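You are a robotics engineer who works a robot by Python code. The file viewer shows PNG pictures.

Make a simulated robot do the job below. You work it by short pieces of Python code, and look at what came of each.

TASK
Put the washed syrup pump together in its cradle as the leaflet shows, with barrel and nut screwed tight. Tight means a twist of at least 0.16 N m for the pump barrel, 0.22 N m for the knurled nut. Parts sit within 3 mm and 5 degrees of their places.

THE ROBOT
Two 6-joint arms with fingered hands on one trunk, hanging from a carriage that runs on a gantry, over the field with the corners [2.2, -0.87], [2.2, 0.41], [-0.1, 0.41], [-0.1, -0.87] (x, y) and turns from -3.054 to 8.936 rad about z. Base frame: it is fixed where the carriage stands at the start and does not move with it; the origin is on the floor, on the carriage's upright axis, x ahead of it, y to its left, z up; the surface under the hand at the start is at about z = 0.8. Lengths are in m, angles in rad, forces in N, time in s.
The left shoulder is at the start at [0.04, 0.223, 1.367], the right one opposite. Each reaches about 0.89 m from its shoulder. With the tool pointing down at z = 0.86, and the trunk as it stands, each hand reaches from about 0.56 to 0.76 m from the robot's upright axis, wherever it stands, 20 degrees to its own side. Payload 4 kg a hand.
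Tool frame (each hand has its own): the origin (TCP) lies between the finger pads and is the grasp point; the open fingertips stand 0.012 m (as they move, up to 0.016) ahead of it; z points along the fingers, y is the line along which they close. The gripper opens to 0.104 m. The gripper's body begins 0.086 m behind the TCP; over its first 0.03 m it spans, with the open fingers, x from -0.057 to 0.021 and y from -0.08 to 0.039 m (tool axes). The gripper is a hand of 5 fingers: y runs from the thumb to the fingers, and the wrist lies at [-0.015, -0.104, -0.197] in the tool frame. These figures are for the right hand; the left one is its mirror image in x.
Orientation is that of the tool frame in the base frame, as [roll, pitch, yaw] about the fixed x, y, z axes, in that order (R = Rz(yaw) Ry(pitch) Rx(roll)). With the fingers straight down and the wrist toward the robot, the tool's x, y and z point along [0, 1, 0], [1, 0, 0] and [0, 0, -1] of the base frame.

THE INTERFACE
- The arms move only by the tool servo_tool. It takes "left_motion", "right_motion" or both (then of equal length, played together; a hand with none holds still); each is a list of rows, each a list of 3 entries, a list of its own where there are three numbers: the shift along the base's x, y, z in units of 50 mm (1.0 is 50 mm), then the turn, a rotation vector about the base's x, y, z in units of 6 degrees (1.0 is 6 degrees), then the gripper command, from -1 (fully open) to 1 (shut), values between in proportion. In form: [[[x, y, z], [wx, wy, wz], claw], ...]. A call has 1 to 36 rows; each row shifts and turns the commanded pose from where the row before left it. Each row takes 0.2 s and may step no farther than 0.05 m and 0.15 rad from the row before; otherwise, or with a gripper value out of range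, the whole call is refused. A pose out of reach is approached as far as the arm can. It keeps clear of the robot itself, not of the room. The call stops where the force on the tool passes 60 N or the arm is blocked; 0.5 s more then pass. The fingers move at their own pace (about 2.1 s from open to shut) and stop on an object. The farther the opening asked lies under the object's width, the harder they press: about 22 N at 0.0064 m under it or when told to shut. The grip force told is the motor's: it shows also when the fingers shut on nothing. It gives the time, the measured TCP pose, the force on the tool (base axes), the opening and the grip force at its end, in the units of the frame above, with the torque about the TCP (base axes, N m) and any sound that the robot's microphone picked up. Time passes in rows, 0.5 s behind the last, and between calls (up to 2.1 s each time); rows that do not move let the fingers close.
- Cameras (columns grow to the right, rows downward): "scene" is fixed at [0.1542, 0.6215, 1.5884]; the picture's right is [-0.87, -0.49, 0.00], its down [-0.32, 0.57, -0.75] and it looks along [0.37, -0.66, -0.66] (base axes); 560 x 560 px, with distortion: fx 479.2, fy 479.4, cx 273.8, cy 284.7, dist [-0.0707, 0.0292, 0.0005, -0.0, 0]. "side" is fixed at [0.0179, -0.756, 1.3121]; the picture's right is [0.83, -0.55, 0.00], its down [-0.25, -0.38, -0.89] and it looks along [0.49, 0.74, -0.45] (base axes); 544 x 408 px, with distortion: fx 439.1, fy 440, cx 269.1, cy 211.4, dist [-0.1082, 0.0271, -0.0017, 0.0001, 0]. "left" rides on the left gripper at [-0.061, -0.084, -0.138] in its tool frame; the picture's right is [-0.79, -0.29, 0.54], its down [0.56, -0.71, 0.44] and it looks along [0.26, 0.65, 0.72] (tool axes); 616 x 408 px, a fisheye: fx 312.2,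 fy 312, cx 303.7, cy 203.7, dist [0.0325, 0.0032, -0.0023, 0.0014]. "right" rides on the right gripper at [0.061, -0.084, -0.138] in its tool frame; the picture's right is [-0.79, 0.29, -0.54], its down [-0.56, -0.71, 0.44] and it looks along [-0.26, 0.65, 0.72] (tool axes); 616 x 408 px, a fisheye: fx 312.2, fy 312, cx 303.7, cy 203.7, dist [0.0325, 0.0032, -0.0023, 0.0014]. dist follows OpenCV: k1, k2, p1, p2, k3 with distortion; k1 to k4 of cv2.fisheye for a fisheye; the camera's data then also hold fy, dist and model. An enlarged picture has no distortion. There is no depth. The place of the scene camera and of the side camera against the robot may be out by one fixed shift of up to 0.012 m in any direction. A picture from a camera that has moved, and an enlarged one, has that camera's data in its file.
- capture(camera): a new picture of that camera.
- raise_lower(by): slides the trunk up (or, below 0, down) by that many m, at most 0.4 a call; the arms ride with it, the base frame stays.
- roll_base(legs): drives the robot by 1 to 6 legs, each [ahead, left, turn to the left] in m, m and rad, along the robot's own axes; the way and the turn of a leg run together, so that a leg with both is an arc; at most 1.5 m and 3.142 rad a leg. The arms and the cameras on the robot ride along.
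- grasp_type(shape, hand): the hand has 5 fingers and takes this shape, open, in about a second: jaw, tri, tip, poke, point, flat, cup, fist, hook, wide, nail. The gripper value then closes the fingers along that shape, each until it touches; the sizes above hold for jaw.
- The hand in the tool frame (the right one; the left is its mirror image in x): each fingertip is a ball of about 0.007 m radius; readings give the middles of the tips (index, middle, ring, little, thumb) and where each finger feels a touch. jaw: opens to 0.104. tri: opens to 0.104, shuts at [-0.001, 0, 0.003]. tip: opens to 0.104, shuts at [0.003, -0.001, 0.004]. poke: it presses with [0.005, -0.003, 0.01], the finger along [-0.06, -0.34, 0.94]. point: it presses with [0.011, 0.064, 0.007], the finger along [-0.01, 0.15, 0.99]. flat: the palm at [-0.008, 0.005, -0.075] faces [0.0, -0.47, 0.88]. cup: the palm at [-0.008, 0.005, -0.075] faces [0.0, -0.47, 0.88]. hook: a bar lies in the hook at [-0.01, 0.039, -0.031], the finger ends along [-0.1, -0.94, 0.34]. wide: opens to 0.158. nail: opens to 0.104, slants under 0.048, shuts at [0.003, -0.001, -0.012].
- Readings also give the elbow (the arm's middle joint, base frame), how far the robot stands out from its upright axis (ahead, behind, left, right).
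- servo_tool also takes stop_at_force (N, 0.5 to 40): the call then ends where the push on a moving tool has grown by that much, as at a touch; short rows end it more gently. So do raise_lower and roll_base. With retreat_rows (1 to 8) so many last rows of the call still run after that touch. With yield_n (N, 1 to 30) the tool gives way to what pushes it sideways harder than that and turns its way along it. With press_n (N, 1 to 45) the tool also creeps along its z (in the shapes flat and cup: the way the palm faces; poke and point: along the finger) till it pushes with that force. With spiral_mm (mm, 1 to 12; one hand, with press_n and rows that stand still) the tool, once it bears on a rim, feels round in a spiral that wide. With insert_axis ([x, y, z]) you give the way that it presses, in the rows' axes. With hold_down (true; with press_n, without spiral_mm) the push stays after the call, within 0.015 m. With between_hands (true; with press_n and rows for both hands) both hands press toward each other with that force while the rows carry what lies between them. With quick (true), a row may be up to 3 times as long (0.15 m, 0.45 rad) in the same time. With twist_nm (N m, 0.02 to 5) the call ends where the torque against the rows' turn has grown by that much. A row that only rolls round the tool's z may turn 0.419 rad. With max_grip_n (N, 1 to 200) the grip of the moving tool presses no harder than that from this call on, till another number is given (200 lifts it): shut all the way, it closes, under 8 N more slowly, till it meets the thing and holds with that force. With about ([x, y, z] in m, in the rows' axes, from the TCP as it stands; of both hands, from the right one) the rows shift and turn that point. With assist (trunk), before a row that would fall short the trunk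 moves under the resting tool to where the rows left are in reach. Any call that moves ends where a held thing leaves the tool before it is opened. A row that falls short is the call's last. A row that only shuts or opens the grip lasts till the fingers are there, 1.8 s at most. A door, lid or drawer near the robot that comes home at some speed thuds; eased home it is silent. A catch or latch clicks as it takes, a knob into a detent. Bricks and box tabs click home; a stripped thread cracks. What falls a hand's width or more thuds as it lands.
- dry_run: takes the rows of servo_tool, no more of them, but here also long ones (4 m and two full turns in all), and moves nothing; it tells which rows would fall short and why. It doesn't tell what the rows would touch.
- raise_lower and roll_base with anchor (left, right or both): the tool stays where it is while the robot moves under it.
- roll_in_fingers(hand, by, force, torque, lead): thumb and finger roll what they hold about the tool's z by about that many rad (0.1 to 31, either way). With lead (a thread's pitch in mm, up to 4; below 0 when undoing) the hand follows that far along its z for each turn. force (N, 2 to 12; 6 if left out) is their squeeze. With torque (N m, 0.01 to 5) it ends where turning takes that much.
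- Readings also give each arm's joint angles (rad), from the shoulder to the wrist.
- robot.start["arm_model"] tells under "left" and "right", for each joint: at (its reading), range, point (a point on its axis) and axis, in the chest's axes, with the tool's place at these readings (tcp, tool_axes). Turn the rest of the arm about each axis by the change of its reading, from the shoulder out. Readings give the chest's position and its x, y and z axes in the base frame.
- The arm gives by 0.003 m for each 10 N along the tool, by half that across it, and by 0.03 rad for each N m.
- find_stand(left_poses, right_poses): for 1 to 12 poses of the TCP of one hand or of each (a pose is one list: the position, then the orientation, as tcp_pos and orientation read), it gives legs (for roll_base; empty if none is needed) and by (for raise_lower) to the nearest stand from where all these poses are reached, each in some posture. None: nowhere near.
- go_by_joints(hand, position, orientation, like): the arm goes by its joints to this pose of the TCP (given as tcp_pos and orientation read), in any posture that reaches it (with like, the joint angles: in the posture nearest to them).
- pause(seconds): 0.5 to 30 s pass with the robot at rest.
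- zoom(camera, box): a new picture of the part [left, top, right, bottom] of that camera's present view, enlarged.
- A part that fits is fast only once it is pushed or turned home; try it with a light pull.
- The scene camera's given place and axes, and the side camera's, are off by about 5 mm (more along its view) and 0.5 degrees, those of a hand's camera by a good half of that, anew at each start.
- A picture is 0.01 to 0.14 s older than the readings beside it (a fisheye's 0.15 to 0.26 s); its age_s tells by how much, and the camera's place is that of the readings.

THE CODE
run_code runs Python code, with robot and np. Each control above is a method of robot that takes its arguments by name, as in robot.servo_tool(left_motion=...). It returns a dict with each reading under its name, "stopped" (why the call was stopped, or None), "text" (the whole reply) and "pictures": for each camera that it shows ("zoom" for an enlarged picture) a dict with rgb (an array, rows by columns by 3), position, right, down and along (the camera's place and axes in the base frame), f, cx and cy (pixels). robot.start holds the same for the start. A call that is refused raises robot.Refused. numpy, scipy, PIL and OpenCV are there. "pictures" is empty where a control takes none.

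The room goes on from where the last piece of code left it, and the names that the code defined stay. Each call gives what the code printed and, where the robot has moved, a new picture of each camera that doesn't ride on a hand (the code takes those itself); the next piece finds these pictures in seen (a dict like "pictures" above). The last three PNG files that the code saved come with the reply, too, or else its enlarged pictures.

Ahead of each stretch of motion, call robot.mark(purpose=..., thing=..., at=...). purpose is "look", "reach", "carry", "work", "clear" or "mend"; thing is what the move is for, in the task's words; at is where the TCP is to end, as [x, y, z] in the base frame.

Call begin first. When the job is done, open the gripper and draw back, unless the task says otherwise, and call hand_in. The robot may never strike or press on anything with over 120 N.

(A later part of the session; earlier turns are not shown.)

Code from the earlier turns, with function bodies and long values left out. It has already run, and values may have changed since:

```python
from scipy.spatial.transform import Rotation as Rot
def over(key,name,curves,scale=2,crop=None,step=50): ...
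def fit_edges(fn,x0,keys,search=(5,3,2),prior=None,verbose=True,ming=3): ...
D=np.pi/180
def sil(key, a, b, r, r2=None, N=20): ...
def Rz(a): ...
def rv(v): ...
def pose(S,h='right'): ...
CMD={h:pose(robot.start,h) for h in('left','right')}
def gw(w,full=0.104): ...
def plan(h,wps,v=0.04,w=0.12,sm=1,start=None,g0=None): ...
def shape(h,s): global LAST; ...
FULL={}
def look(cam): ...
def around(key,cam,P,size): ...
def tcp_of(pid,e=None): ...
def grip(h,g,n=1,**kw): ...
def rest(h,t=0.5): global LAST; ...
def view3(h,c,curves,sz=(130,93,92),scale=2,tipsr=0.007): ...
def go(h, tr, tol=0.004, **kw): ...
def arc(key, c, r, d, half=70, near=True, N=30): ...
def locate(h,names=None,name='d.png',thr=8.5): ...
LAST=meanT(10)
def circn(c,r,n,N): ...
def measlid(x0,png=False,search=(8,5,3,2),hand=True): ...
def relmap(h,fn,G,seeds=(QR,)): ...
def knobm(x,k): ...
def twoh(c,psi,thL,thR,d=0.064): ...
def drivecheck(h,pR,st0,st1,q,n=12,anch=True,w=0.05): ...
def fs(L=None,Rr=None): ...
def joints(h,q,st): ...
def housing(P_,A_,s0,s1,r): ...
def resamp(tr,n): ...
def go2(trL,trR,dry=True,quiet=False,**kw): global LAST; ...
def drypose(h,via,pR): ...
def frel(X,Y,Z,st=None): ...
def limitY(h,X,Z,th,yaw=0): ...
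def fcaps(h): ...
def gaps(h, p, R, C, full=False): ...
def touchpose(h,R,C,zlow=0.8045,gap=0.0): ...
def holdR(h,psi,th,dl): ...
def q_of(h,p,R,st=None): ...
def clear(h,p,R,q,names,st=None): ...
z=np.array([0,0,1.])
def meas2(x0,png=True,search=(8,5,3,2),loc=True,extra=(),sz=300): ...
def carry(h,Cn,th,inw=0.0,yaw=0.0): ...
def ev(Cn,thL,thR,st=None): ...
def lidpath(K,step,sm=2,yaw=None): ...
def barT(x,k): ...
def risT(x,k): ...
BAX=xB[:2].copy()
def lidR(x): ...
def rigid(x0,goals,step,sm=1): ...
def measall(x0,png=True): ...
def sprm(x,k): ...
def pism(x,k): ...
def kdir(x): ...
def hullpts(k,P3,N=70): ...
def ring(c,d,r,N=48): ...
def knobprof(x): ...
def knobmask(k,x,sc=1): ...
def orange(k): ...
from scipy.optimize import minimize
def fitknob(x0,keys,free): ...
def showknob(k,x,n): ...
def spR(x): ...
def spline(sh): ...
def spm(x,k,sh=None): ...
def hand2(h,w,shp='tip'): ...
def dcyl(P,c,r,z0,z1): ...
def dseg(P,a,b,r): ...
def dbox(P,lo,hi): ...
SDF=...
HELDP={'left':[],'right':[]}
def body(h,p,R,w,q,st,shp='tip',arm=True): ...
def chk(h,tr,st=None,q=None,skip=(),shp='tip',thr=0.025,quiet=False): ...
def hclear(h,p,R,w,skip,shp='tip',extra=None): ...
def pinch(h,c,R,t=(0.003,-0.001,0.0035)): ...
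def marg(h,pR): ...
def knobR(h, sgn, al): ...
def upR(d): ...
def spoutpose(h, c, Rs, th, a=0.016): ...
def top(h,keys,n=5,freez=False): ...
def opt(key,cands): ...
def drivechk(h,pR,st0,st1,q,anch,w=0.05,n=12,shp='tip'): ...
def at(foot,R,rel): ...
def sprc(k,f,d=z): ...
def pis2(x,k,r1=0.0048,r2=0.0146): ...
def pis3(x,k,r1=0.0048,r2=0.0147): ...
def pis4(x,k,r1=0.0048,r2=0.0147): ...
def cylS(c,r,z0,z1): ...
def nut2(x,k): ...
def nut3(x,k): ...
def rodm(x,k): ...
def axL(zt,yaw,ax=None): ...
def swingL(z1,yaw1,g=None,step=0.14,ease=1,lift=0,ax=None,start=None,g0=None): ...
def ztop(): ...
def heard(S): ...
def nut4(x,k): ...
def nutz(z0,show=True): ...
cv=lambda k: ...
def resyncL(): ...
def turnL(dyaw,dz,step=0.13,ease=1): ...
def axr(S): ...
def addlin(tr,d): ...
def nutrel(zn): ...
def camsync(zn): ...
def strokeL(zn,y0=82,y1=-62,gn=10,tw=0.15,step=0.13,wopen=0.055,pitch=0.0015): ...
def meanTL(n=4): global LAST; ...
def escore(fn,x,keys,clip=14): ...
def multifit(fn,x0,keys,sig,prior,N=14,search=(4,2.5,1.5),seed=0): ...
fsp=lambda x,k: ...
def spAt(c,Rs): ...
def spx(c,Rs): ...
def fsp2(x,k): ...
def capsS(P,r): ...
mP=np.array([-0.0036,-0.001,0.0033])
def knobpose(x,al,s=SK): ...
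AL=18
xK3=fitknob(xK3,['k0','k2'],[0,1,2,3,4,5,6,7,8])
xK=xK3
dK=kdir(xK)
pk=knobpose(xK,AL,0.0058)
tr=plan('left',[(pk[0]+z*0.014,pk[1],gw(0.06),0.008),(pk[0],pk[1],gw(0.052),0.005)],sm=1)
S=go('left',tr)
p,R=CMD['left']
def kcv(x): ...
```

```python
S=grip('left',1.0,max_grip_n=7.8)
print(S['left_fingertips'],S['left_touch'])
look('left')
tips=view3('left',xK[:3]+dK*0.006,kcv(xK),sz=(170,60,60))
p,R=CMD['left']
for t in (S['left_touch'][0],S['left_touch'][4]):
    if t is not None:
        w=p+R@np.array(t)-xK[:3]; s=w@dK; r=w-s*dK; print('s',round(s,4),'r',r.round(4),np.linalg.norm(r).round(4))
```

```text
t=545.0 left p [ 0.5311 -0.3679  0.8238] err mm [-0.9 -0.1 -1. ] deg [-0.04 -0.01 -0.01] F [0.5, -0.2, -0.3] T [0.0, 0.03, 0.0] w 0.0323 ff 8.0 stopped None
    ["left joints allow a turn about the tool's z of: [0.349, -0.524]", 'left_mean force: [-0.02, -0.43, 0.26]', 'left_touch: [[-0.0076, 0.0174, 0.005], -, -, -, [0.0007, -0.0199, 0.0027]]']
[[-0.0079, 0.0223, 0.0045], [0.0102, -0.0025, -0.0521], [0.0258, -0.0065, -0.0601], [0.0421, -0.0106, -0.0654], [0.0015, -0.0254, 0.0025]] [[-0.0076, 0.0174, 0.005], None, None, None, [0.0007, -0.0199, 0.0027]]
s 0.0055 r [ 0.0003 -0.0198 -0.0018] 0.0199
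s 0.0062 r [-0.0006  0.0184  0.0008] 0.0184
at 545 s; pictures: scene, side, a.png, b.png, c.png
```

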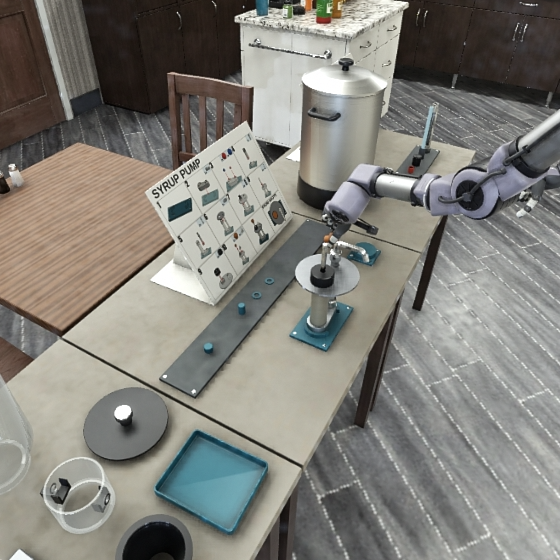

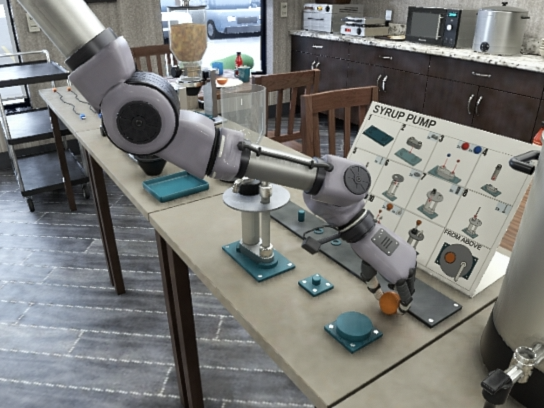

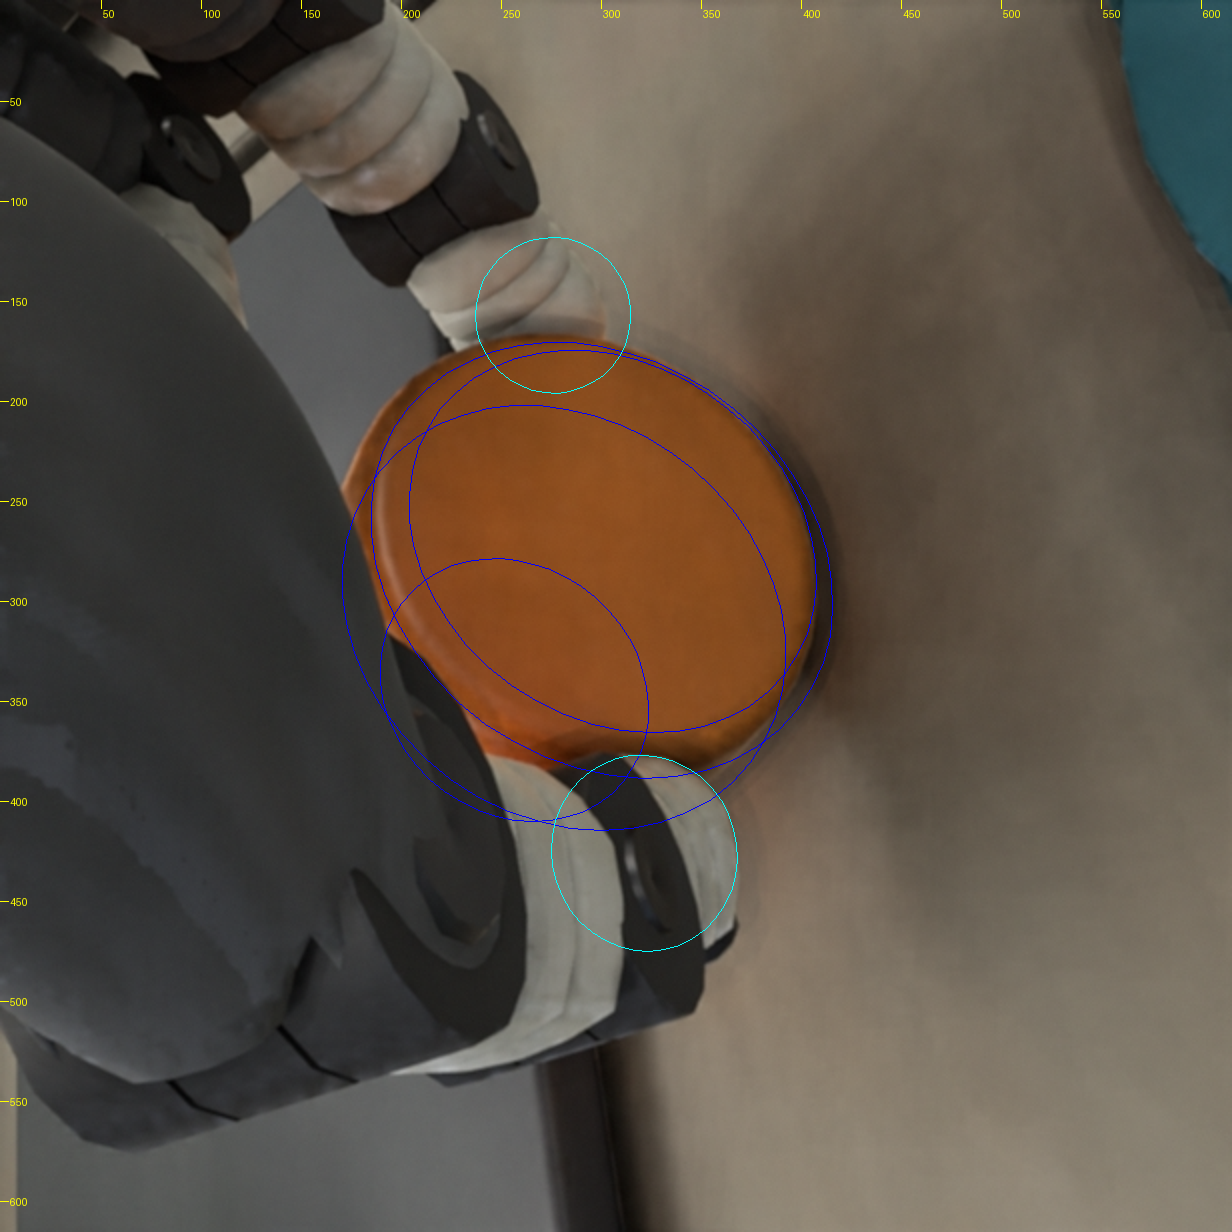

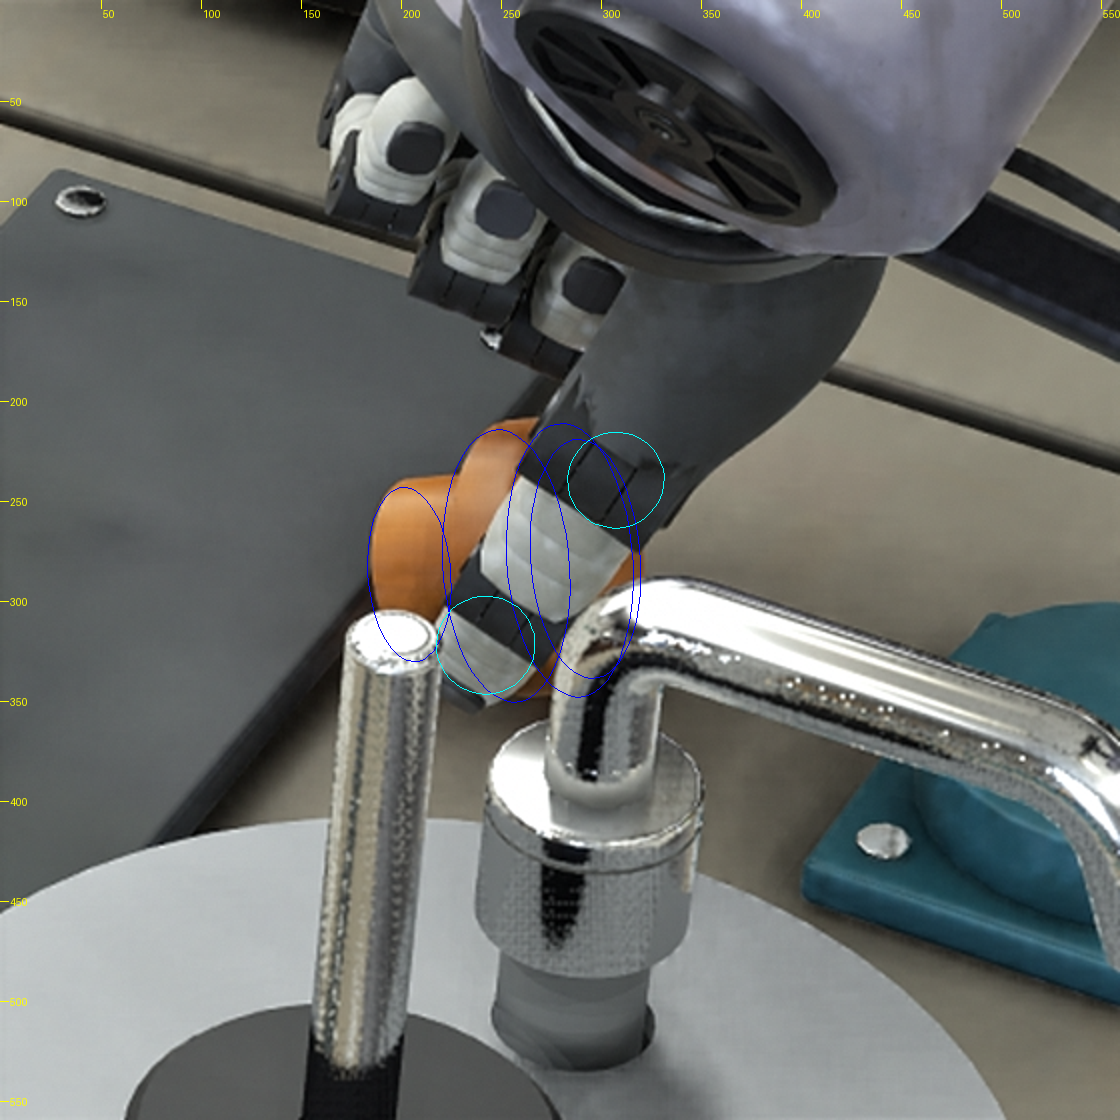

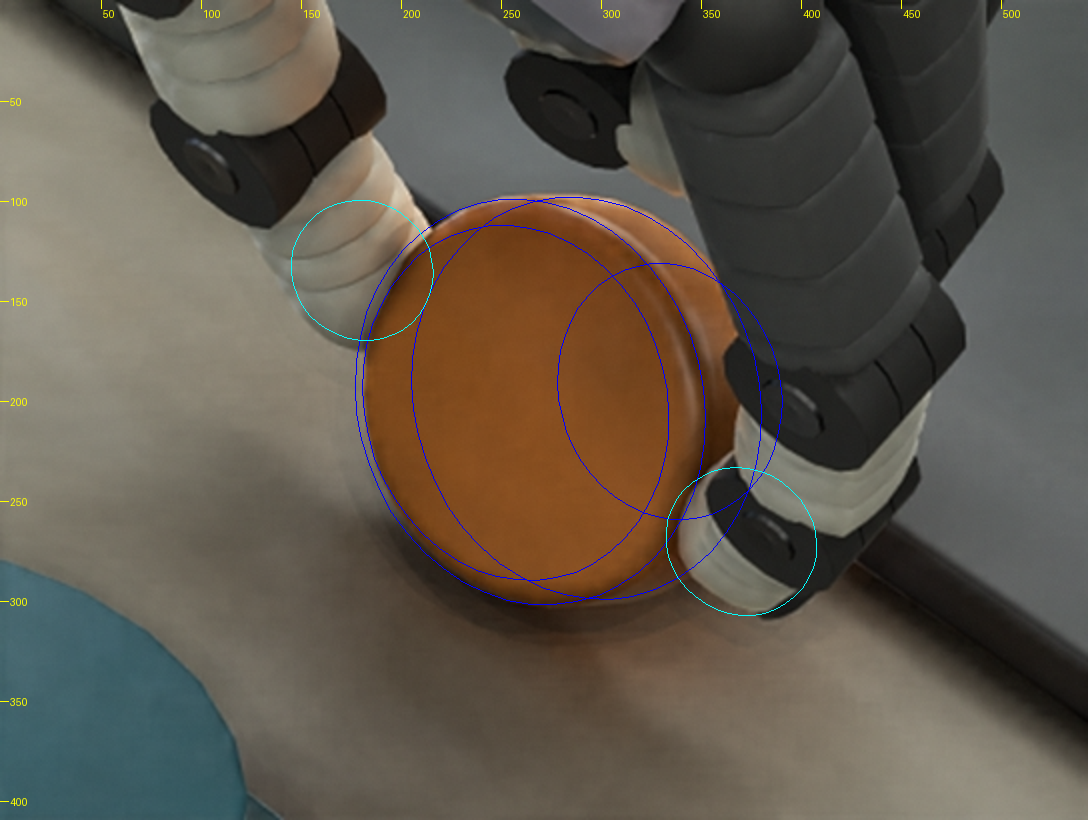

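```python
p,R=CMD['left']
SDF.pop('knob',None)
robot.mark(purpose='carry',thing='knob',at=[float(BAX[0]),float(BAX[1]),1.048])
S=go('left',plan('left',[(p+z*0.008+np.array([-0.002,0,0]),R,None,0.005),(p+z*0.035+np.array([-0.006,0.004,0]),R,None,0.012)],sm=1))
rest('left',0.7); look('left'); print(LAST['left_touch'])
p,R=CMD['left']; c=p+R@mP
tips=view3('left',c,[],sz=(170,60,60),tipsr=0)
def kfit(c,d0,keys,s=0.006):
    best=None
    for pit in (-0.41,-0.8,-1.2,-1.5):
        x=xK.copy(); x[3]=d0; x[4]=pit; x[:3]=c-kdir(x)*s
        x=fitknob(x,keys,[0,1,2,3,4]); O={k:orange(k) for k in keys}; e=sum((knobmask(k,x)!=O[k]).sum()/max(O[k].sum(),1) for k in keys)
        if best is None or e<best[0]: best=(e,x)
    return best[1]
```

```text
t=546.4 left p [ 0.5261 -0.3631  0.8609] err mm [0.1 0.7 1.1] deg [-0.    0.06  0.  ] F [0.4, -0.5, 0.2] T [0.0, -0.01, 0.04] w 0.0321 ff 7.7 stopped None
    ["left joints allow a turn about the tool's z of: [0.873, -0.698]", 'left_touch: [[-0.0069, 0.018, 0.0053], -, -, -, [0.0003, -0.0198, 0.0029]]']
t=547.1 left p [ 0.5262 -0.3631  0.8606] err mm [0.2 0.7 0.8] deg [-0.07  0.1  -0.01] F [0.0, 0.6, -0.4] T [-0.02, 0.0, -0.01] w 0.0321 ff 8.1 stopped None
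    ['left_mean force: [0.07, 0.18, 0.15]', 'left_touch: [[-0.0071, 0.0176, 0.0048], -, -, -, [-0.0002, -0.0203, 0.0029]]']
[[-0.0071, 0.0176, 0.0048], None, None, None, [-0.0002, -0.0203, 0.0029]]
at 547 s; pictures: scene, side, a.png, b.png, c.png
```

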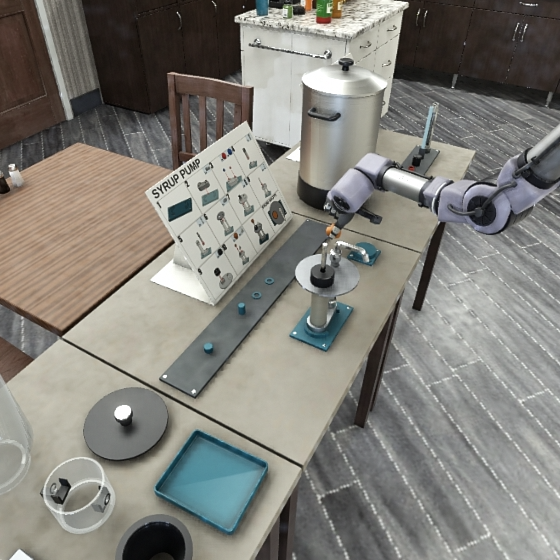

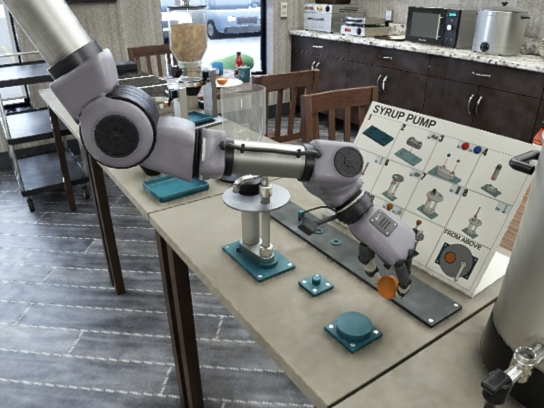

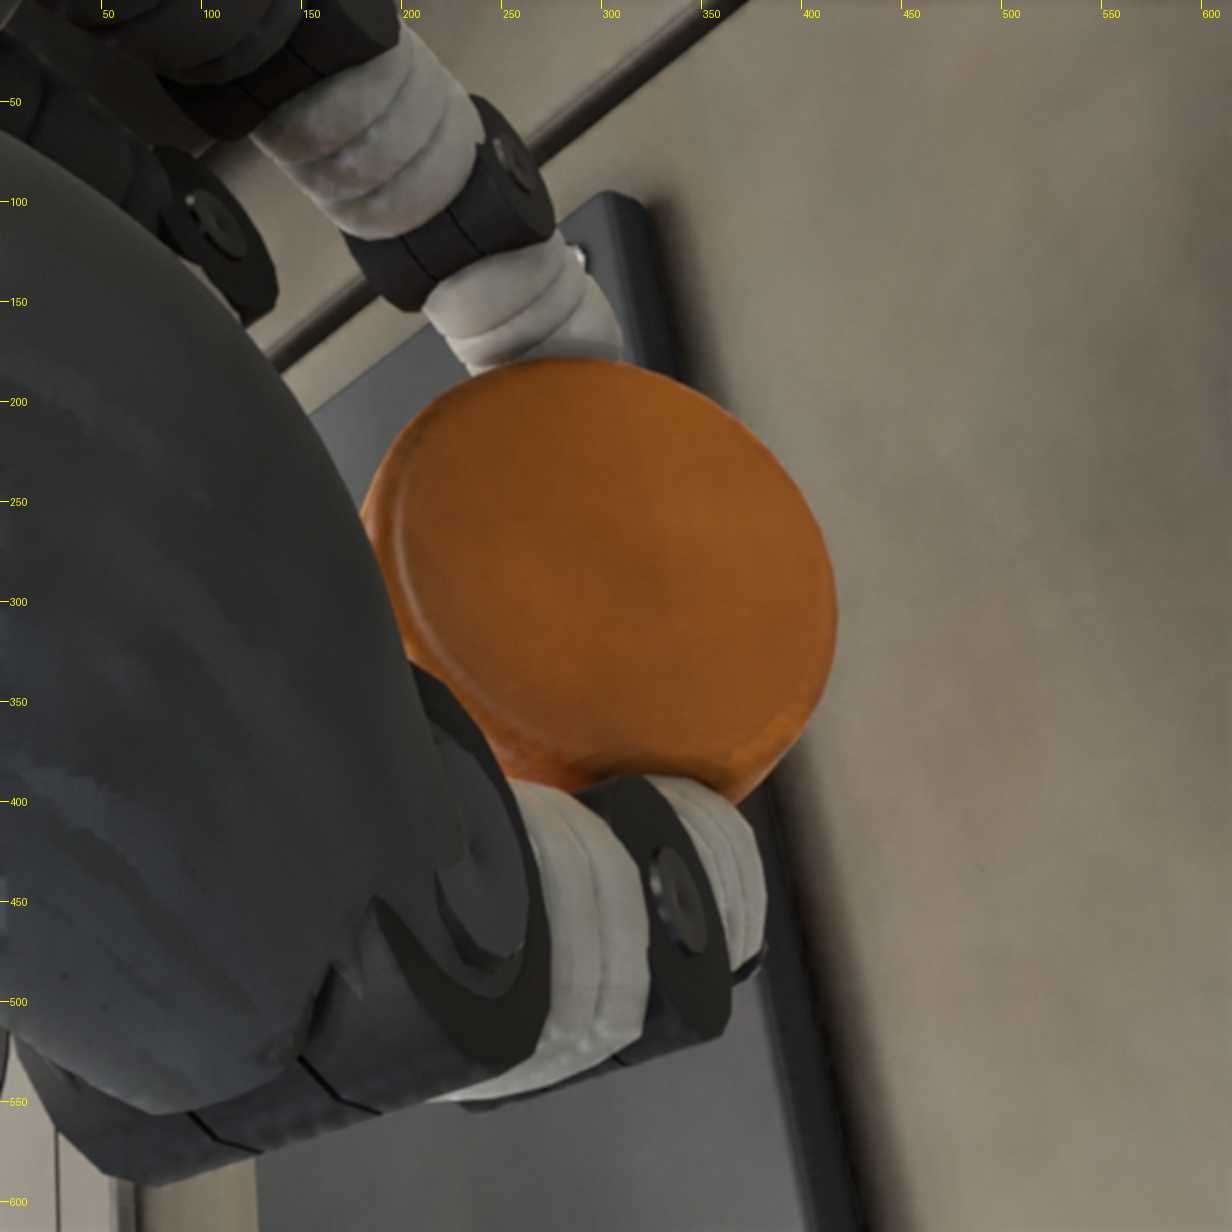

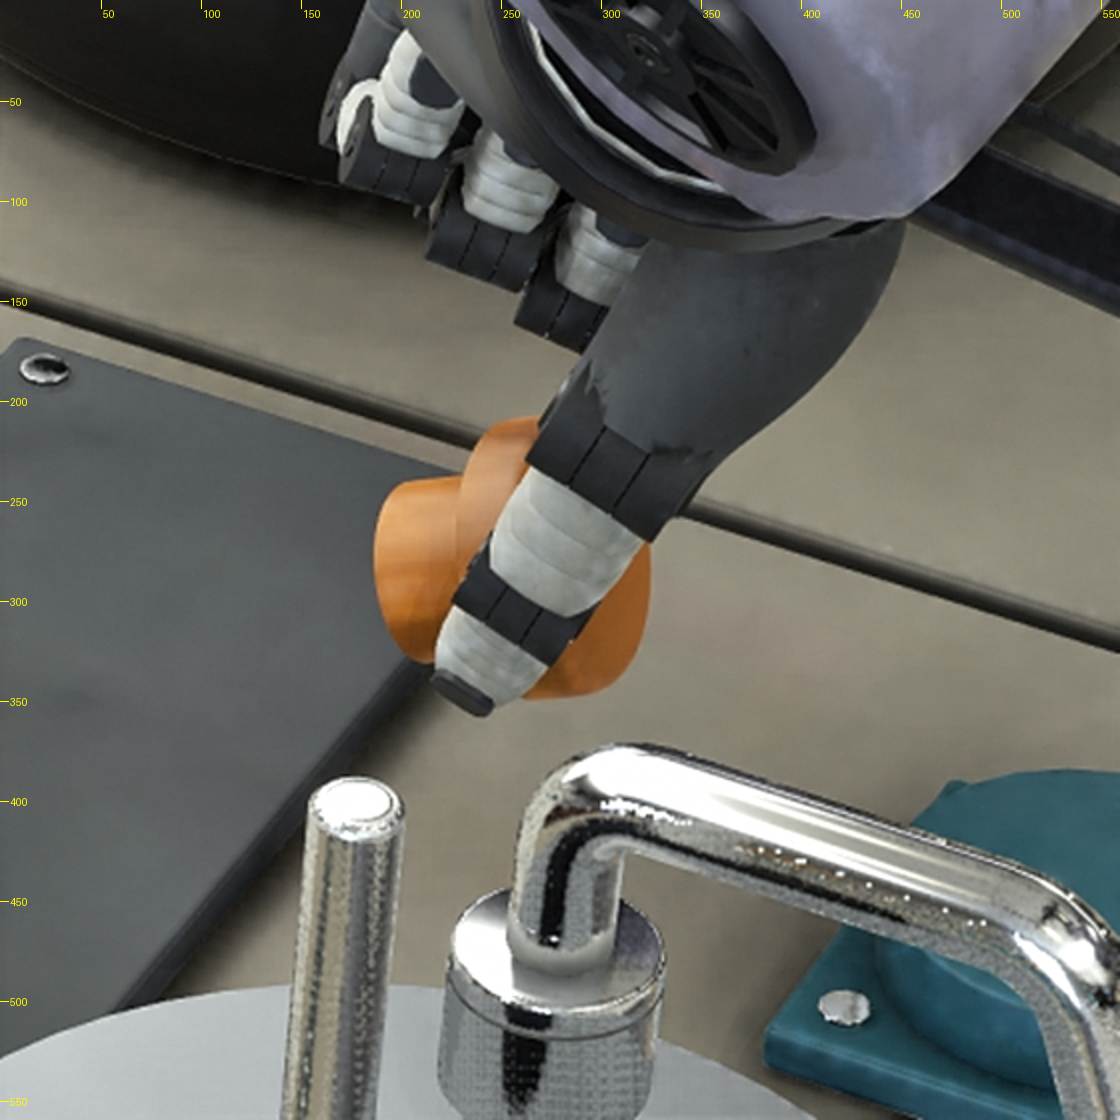

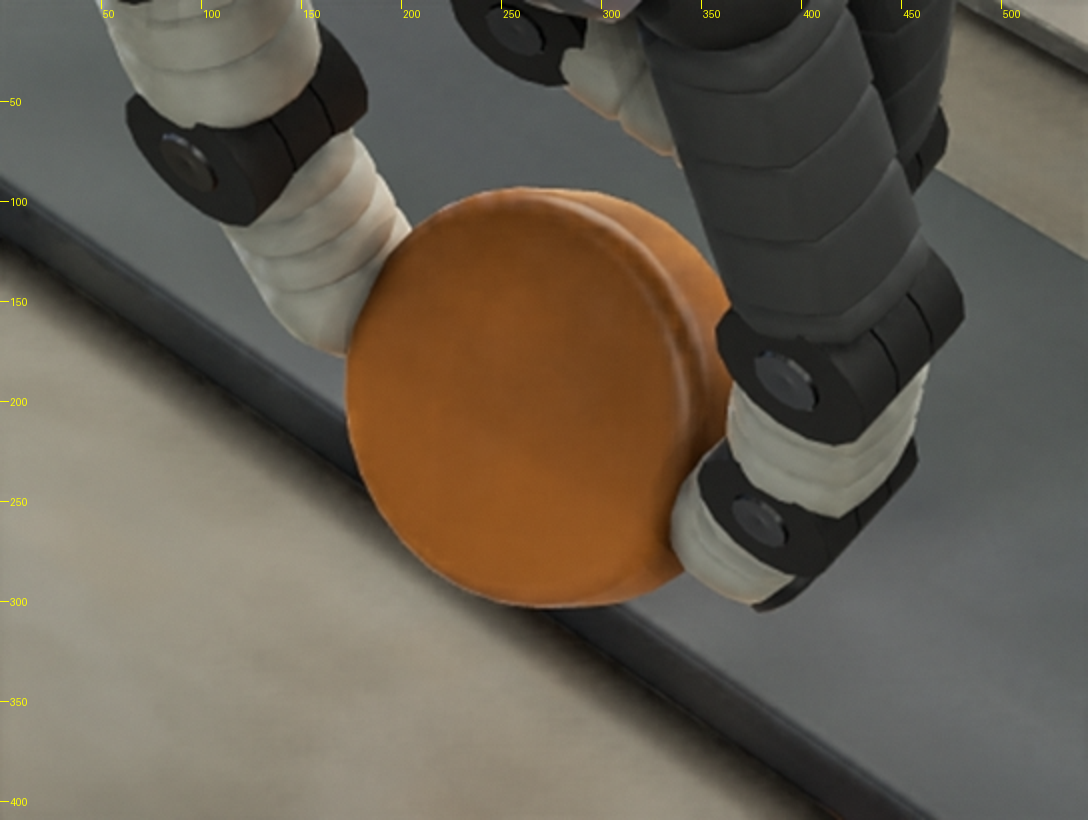

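```python
def kfit(x0,keys,wt=0.12):
    O={k:orange(k) for k in keys}; x0=np.array(x0,float); scl=np.array([1,1,1,40,40])*0.001
    def mk(u):
        x=x0.copy(); c=x0[:3]+kdir(x0)*0.012; Rr=rv(np.cross(kdir(x0),z+[1e-3,0,0])*0); 
        d0=kdir(x0); e1=np.cross(d0,[0,1,0]); e1/=np.linalg.norm(e1); e2=np.cross(d0,e1); d=d0+e1*u[3]*0.04+e2*u[4]*0.04; d/=np.linalg.norm(d)
        x[3]=np.arctan2(d[1],d[0]); x[4]=np.arcsin(d[2]); x[:3]=c+u[:3]*0.001-d*0.012; return x
    def f(u):
        x=mk(u); e=0
        for k in keys:
            m=knobmask(k,x)>0; e+=((O[k]&~m).sum()+wt*(m&~O[k]).sum())/max(O[k].sum(),1)
        return e
    u=np.zeros(5)
    for it in range(3):
        s=minimize(f,u,method='Nelder-Mead',options=dict(xatol=0.01,fatol=1e-5,maxfev=700,initial_simplex=u+np.vstack([np.zeros(5),np.eye(5)*[1.5,1,0.5][it]]))); u=s.x
    x=mk(u); print('knob face',x[:3].round(4),'dir',kdir(x).round(3),'mouth',(x[:3]+kdir(x)*x[8]).round(4),round(s.fun,4)); return x
x=xK.copy(); x[3]=0.0; x[:3]=c-kdir(x)*0.006
xk=kfit(x,['h','sc','sd'])
for k,n in zip(['h','sc','sd'],'abc'): over(k,n+'.png',kcv(xk),scale=1)
p,R=tcp_of(FULL['left']['pid']); dKr=R.T@kdir(xk); relK=R.T@(xk[:3]+kdir(xk)*xk[8]-p); print(relK,dKr)
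p,R=CMD['left']
HELDP['left']=[(relK-dKr*0.022,relK-dKr*0.021,0.02),(relK-dKr*0.012,relK-dKr*0.011,0.0135)]
def kAt(m,R): return np.array(m)-R@relK,R
for add in (15,25,35,45):
    Rp=Rz(add*D)@upR(R@dKr)@R; hi=kAt(np.r_[BAX,1.0387+0.007],Rp)
    tr=plan('left',[(p+np.array([0,0.02,0.08]),Rot.from_rotvec(Rot.from_matrix(Rp@R.T).as_rotvec()*0.3).as_matrix()@R,None),(hi[0]+np.array([0.06,-0.12,0.012]),Rp,None),(hi[0]+np.array([0.012,-0.015,0.012]),Rp,None,0.03),(hi[0],Rp,None,0.01),(hi[0]-z*0.024,Rp,None)],sm=2,w=0.11)
    print(add,end=' '); chk('left',tr,thr=0.03)
```

```text
knob face [ 0.5189 -0.3635  0.8574] dir [ 0.917  0.096 -0.387] mouth [ 0.5453 -0.3607  0.8463] 0.3482
[ 0.0138 -0.0002  0.0173] [0.7567 0.0616 0.6508]
15 left rows 20 margin 0.20 sv 0.061 ikerr 0.0000 dq 0.13 q [ 0.27  0.83  0.    1.13  1.76 -1.75 -0.58] {'rod': (-0.0195, 'held', 20)}
25 left rows 21 margin 0.20 sv 0.065 ikerr 0.0000 dq 0.11 q [ 0.11  0.92  0.    1.26  1.9  -1.52 -0.48] {'rod': (-0.0195, 'held', 21)}
35 left rows 21 margin 0.20 sv 0.061 ikerr 0.0000 dq 0.12 q [-0.06  1.03  0.    1.37  2.04 -1.26 -0.41] {'rod': (-0.0195, 'held', 21)}
45 left rows 22 margin 0.20 sv 0.051 ikerr 0.0000 dq 0.15 q [-0.24  1.14  0.    1.49  2.2  -0.98 -0.37] {'rod': (-0.0195, 'held', 22)}
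at 547 s; pictures: a.png, b.png, c.png
```

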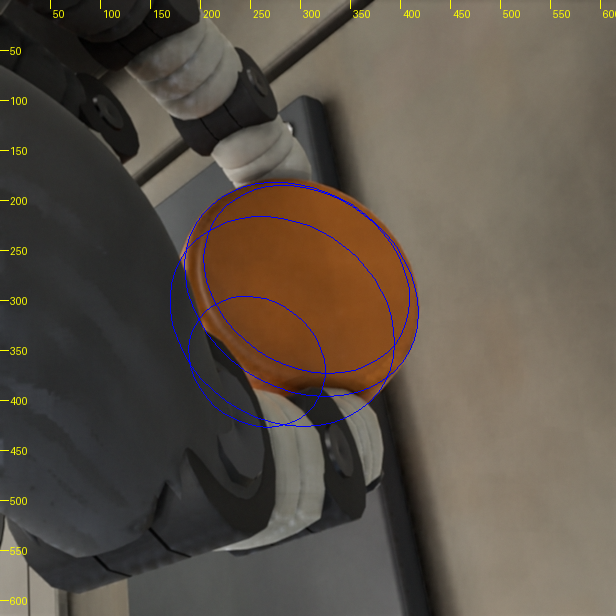

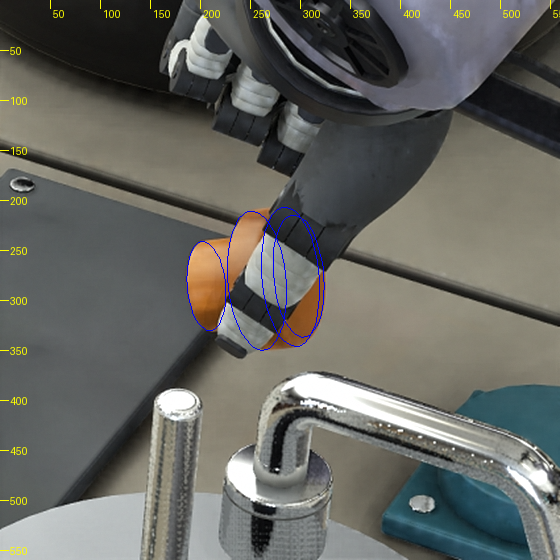

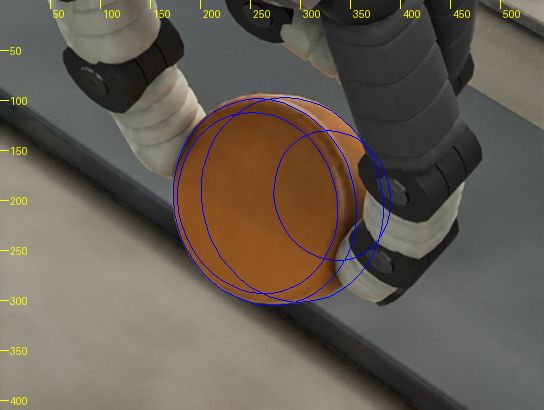

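```python
pr,Rr=tcp_of(FULL['left']['pid']); d=np.array([0.919,0.04,-0.39]); d/=np.linalg.norm(d); dKr=Rr.T@d; relK=Rr.T@(xk[:3]+kdir(xk)*0.008+d*(xk[8]-0.008)-pr)
Rp=Rz(25*D)@upR(R@dKr)@R; hi=kAt(np.r_[BAX+np.array([0,0.0004]),1.0387+0.008],Rp)
tr=plan('left',[(p+np.array([0,0.02,0.08]),Rot.from_rotvec(Rot.from_matrix(Rp@R.T).as_rotvec()*0.3).as_matrix()@R,None,0.03),(hi[0]+np.array([0.06,-0.12,0.012]),Rp,None,0.035),(hi[0]+np.array([0.012,-0.015,0.012]),Rp,None,0.025),(hi[0],Rp,None,0.008)],sm=3,w=0.10)
chk('left',tr,thr=0.03)
S=go('left',tr)
rest('left',0.7); look('left'); locate('left',name='e.png')
p,R=CMD['left']; d=R@dKr; m=p+R@relK; x=xK.copy(); x[3]=np.arctan2(d[1],d[0]); x[4]=np.arcsin(d[2]); x[:3]=m-d*x[8]; xk0=x; print(m,d)
tips=view3('left',np.r_[BAX,1.045],kcv(x),sz=(200,70,70),tipsr=0)
```

```text
left rows 23 margin 0.20 sv 0.065 ikerr 0.0000 dq 0.11 q [ 0.13  0.96  0.    1.33  1.88 -1.56 -0.39] {'rod': (0.0052, 'held', 23)}
t=551.8 left p [ 0.437  -0.0628  1.069 ] err mm [1.  0.6 0.7] deg [ 0.25 -0.42  0.14] F [-0.5, 0.1, -0.7] T [-0.03, 0.02, -0.01] w 0.0322 ff 7.9 stopped None
    ["left joints allow a turn about the tool's z of: [0.524, -1.396]", 'left_touch: [[-0.0077, 0.0174, 0.0053], -, -, -, [0.0, -0.0205, 0.003]]']
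t=552.5 left p [ 0.4371 -0.063   1.0691] err mm [1.1 0.4 0.8] deg [ 0.25 -0.42  0.14] F [0.2, 0.5, -0.2] T [0.01, 0.02, 0.01] w 0.0322 ff 7.6 stopped None
    ['left_mean force: [-0.28, -0.15, -0.25]', 'left_touch: [[-0.0072, 0.0174, 0.0047], -, -, -, [0.0005, -0.0199, 0.0028]]']
locate [ 0.4371 -0.0634  1.0687] -read [-0.  -0.4 -0.4] -cmd [ 1.1 -0.   0.3] [('c_mp', 0.5)]
[ 0.433  -0.0643  1.047 ] [ 0.0068  0.0045 -1.    ]
at 553 s; pictures: scene, side, a.png, b.png, c.png
```

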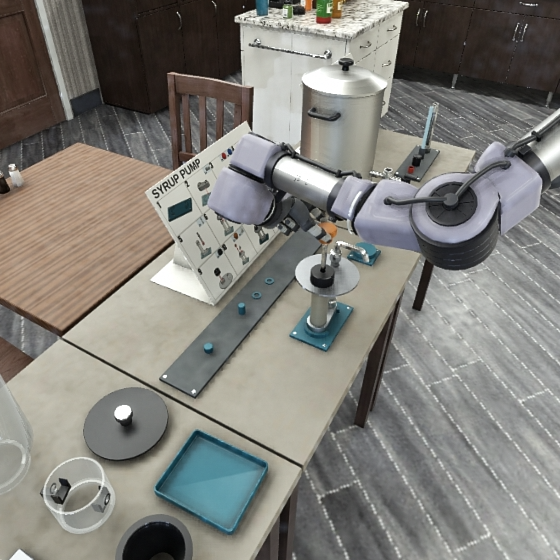

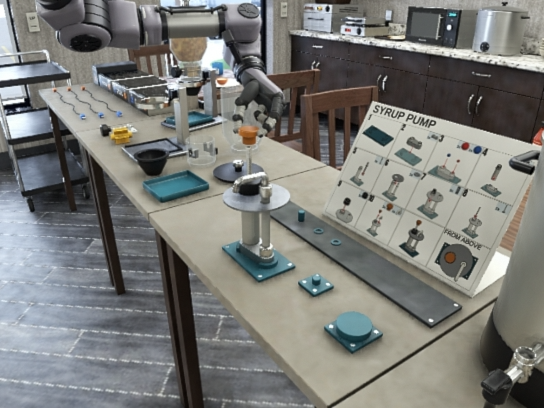

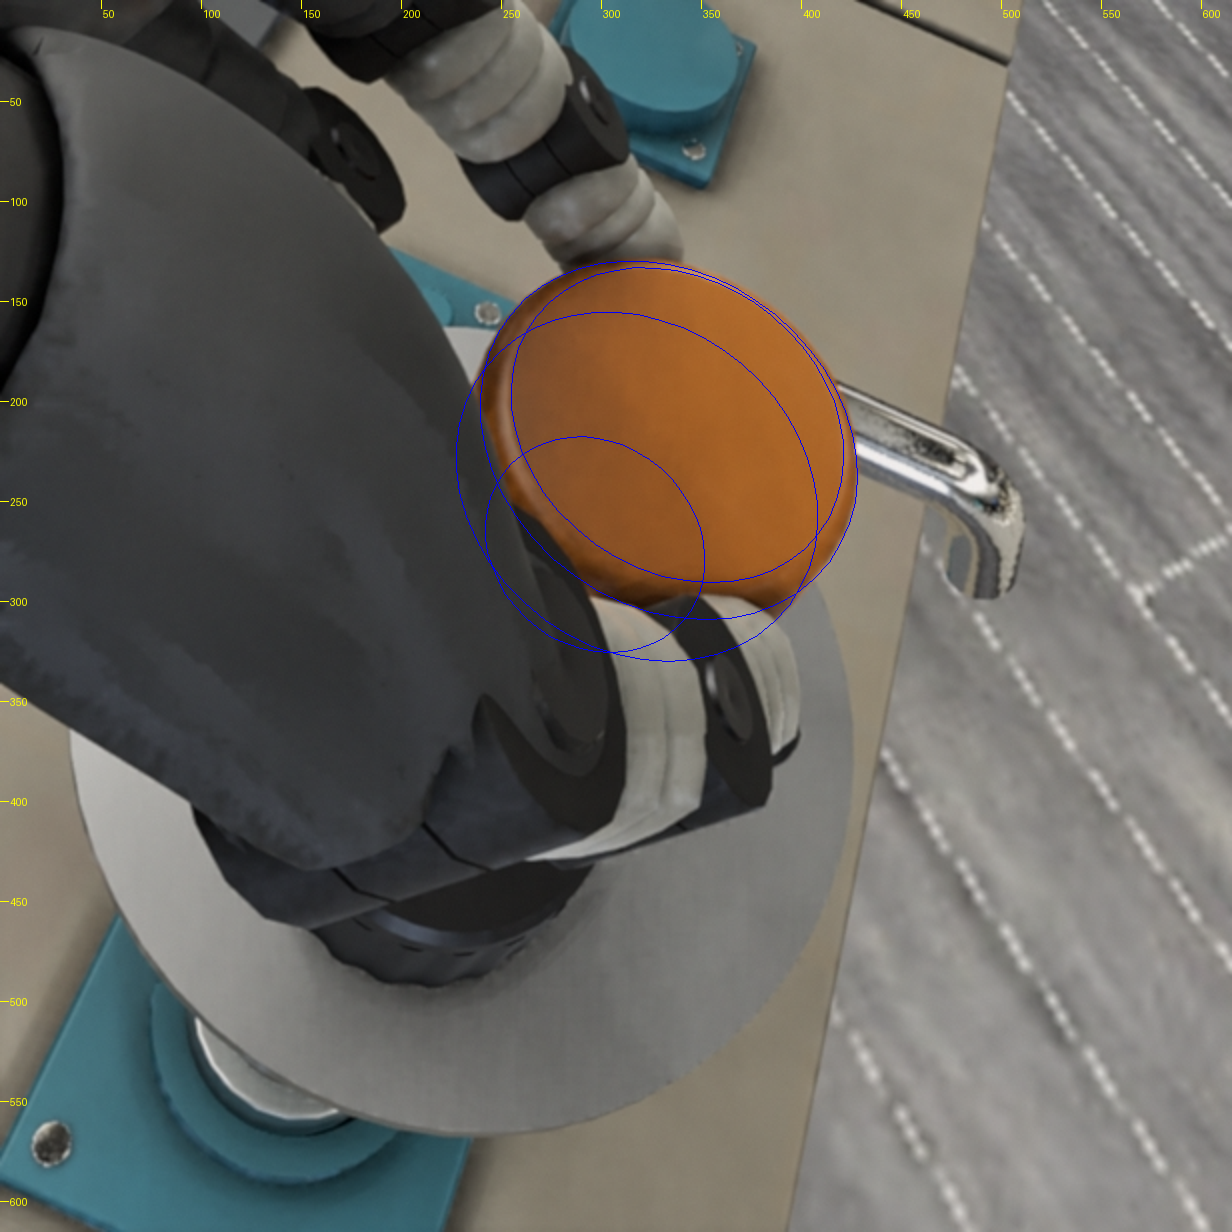

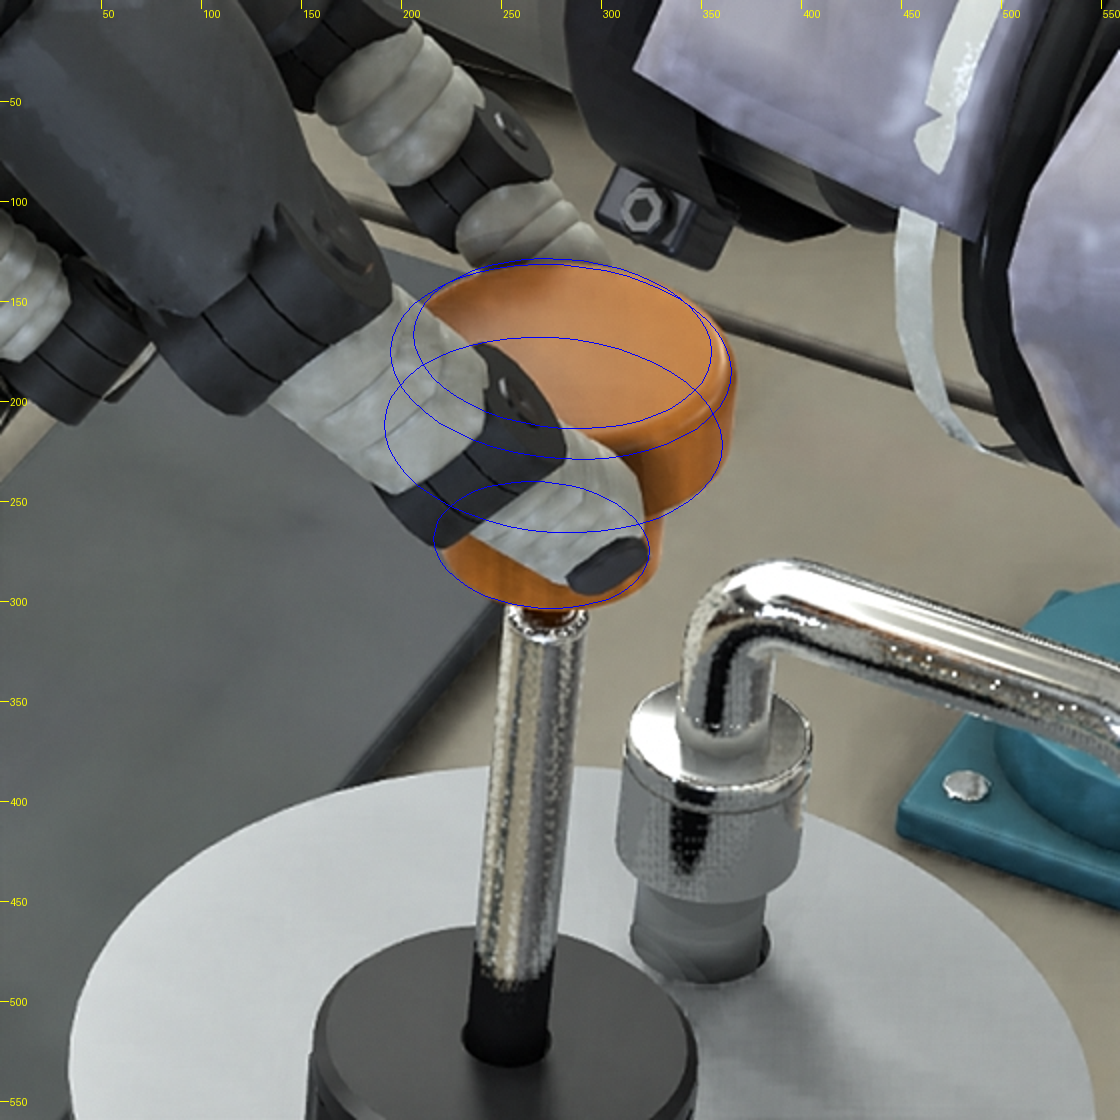

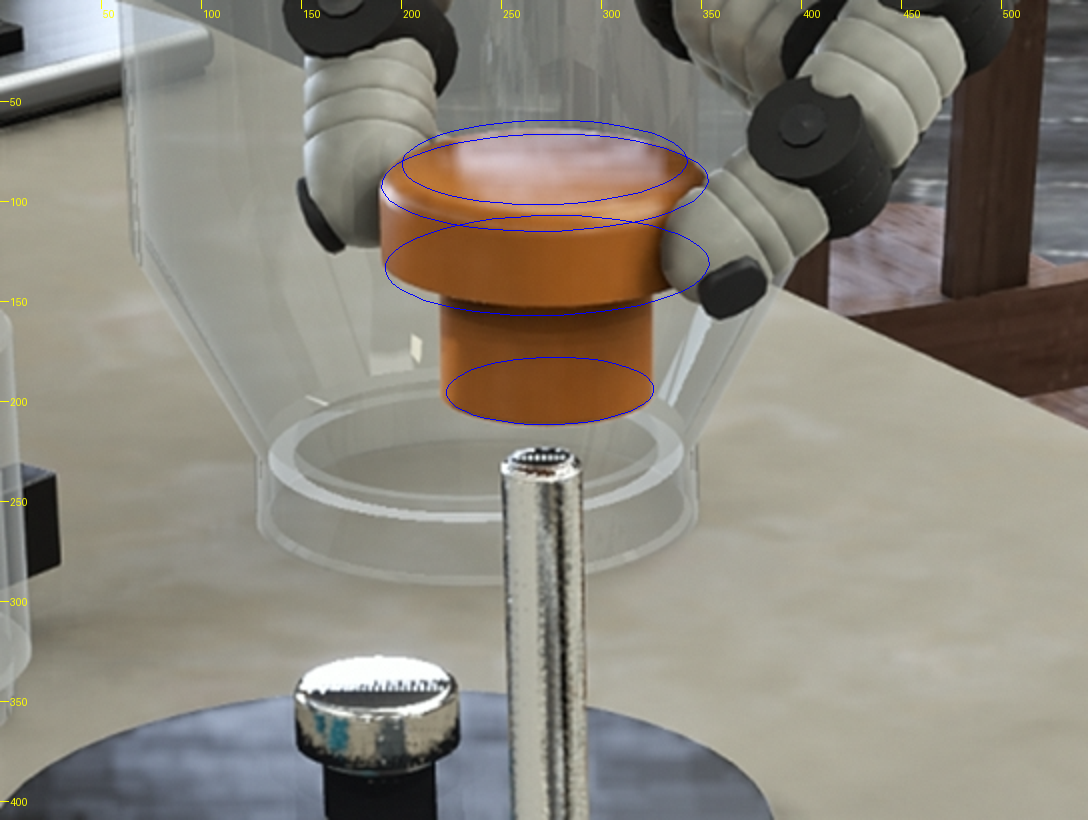

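```python
def kn2(x,k):
    m=np.array(x[:3]); d=np.array([x[3],x[4],1.]); d/=np.linalg.norm(d); rn,rh,hb,L=x[5:9]
    if k=='sd':
        return sil(k,m+d*0.002,m+d*0.010,rn,N=16)+[arc(k,m+d*0.0002,rn-0.0003,d,half=65),arc(k,m+d*hb,rh-0.0002,d,half=45),sil(k,m+d*(hb+0.001),m+d*(hb+0.008),rh,N=10)[1],sil(k,m+d*(hb+0.001),m+d*(hb+0.008),rh,N=10)[0][:0].reshape(0,3) if False else arc(k,m+d*L,rh-0.0022,d,half=35,near=False,N=12)]
    if k=='sc':
        return [arc(k,m+d*0.0002,rn-0.0003,d,half=75),arc(k,m+d*(L-0.0005),rh-0.0009,d,half=75,near=False)]+sil(k,m+d*(hb+0.001),m+d*(hb+0.008),rh,N=10)+sil(k,m+d*0.001,m+d*0.005,rn,N=8)
    return [arc(k,m+d*(L-0.0005),rh-0.0009,d,half=95,near=False)]
x0=np.array([0.4322,-0.0645,1.047,0,0,0.0129,0.0198,0.0165,0.0282])
xk2=multifit(kn2,x0,['sc','sd','h'],np.array([0.0004,0.0004,0.0003,0.02,0.02,0,0,0,0]),[0.003,0.003,0.003,0.08,0.08,0.0005,0.0003,0.0008,0.0006],N=10,search=(5,3,2))
def rod2(x,k):
    t=np.array(x[:3]); d=np.array([x[3],x[4],1.]); d/=np.linalg.norm(d)
    return sil(k,t-d*0.04,t-d*0.003,x[5],N=40)+([arc(k,t,0.0038,d,half=60,near=False,N=10)] if k=='sd' else [])
xr=fit_edges(rod2,np.r_[0.4316,-0.0642,1.0387,0,0,0.0049],['sc','sd'],search=(5,3,2),prior=[0.005,0.005,0.002,0.05,0.05,0.001])
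for k,n in zip(['h','sc','sd'],'abc'): over(k,n+'.png',[(c,(0,0,255)) for c in kn2(xk2,k)]+([(c,(0,255,0)) for c in rod2(xr,k)] if k!='h' else []),scale=2)
```

```text
13.13 [ 0.4323 -0.0645  1.0466  0.0146 -0.0073  0.013   0.02    0.0175  0.0282]
13.12 [ 0.4323 -0.0645  1.0466  0.0151 -0.0067  0.013   0.02    0.0175  0.0282]
13.12 [ 0.4323 -0.0645  1.0466  0.0152 -0.007   0.013   0.02    0.0175  0.0282]
fit [ 0.4316 -0.0638  1.0377  0.0066  0.0141  0.0048] med res 0.32 175
at 553 s; pictures: a.png, b.png, c.png
```

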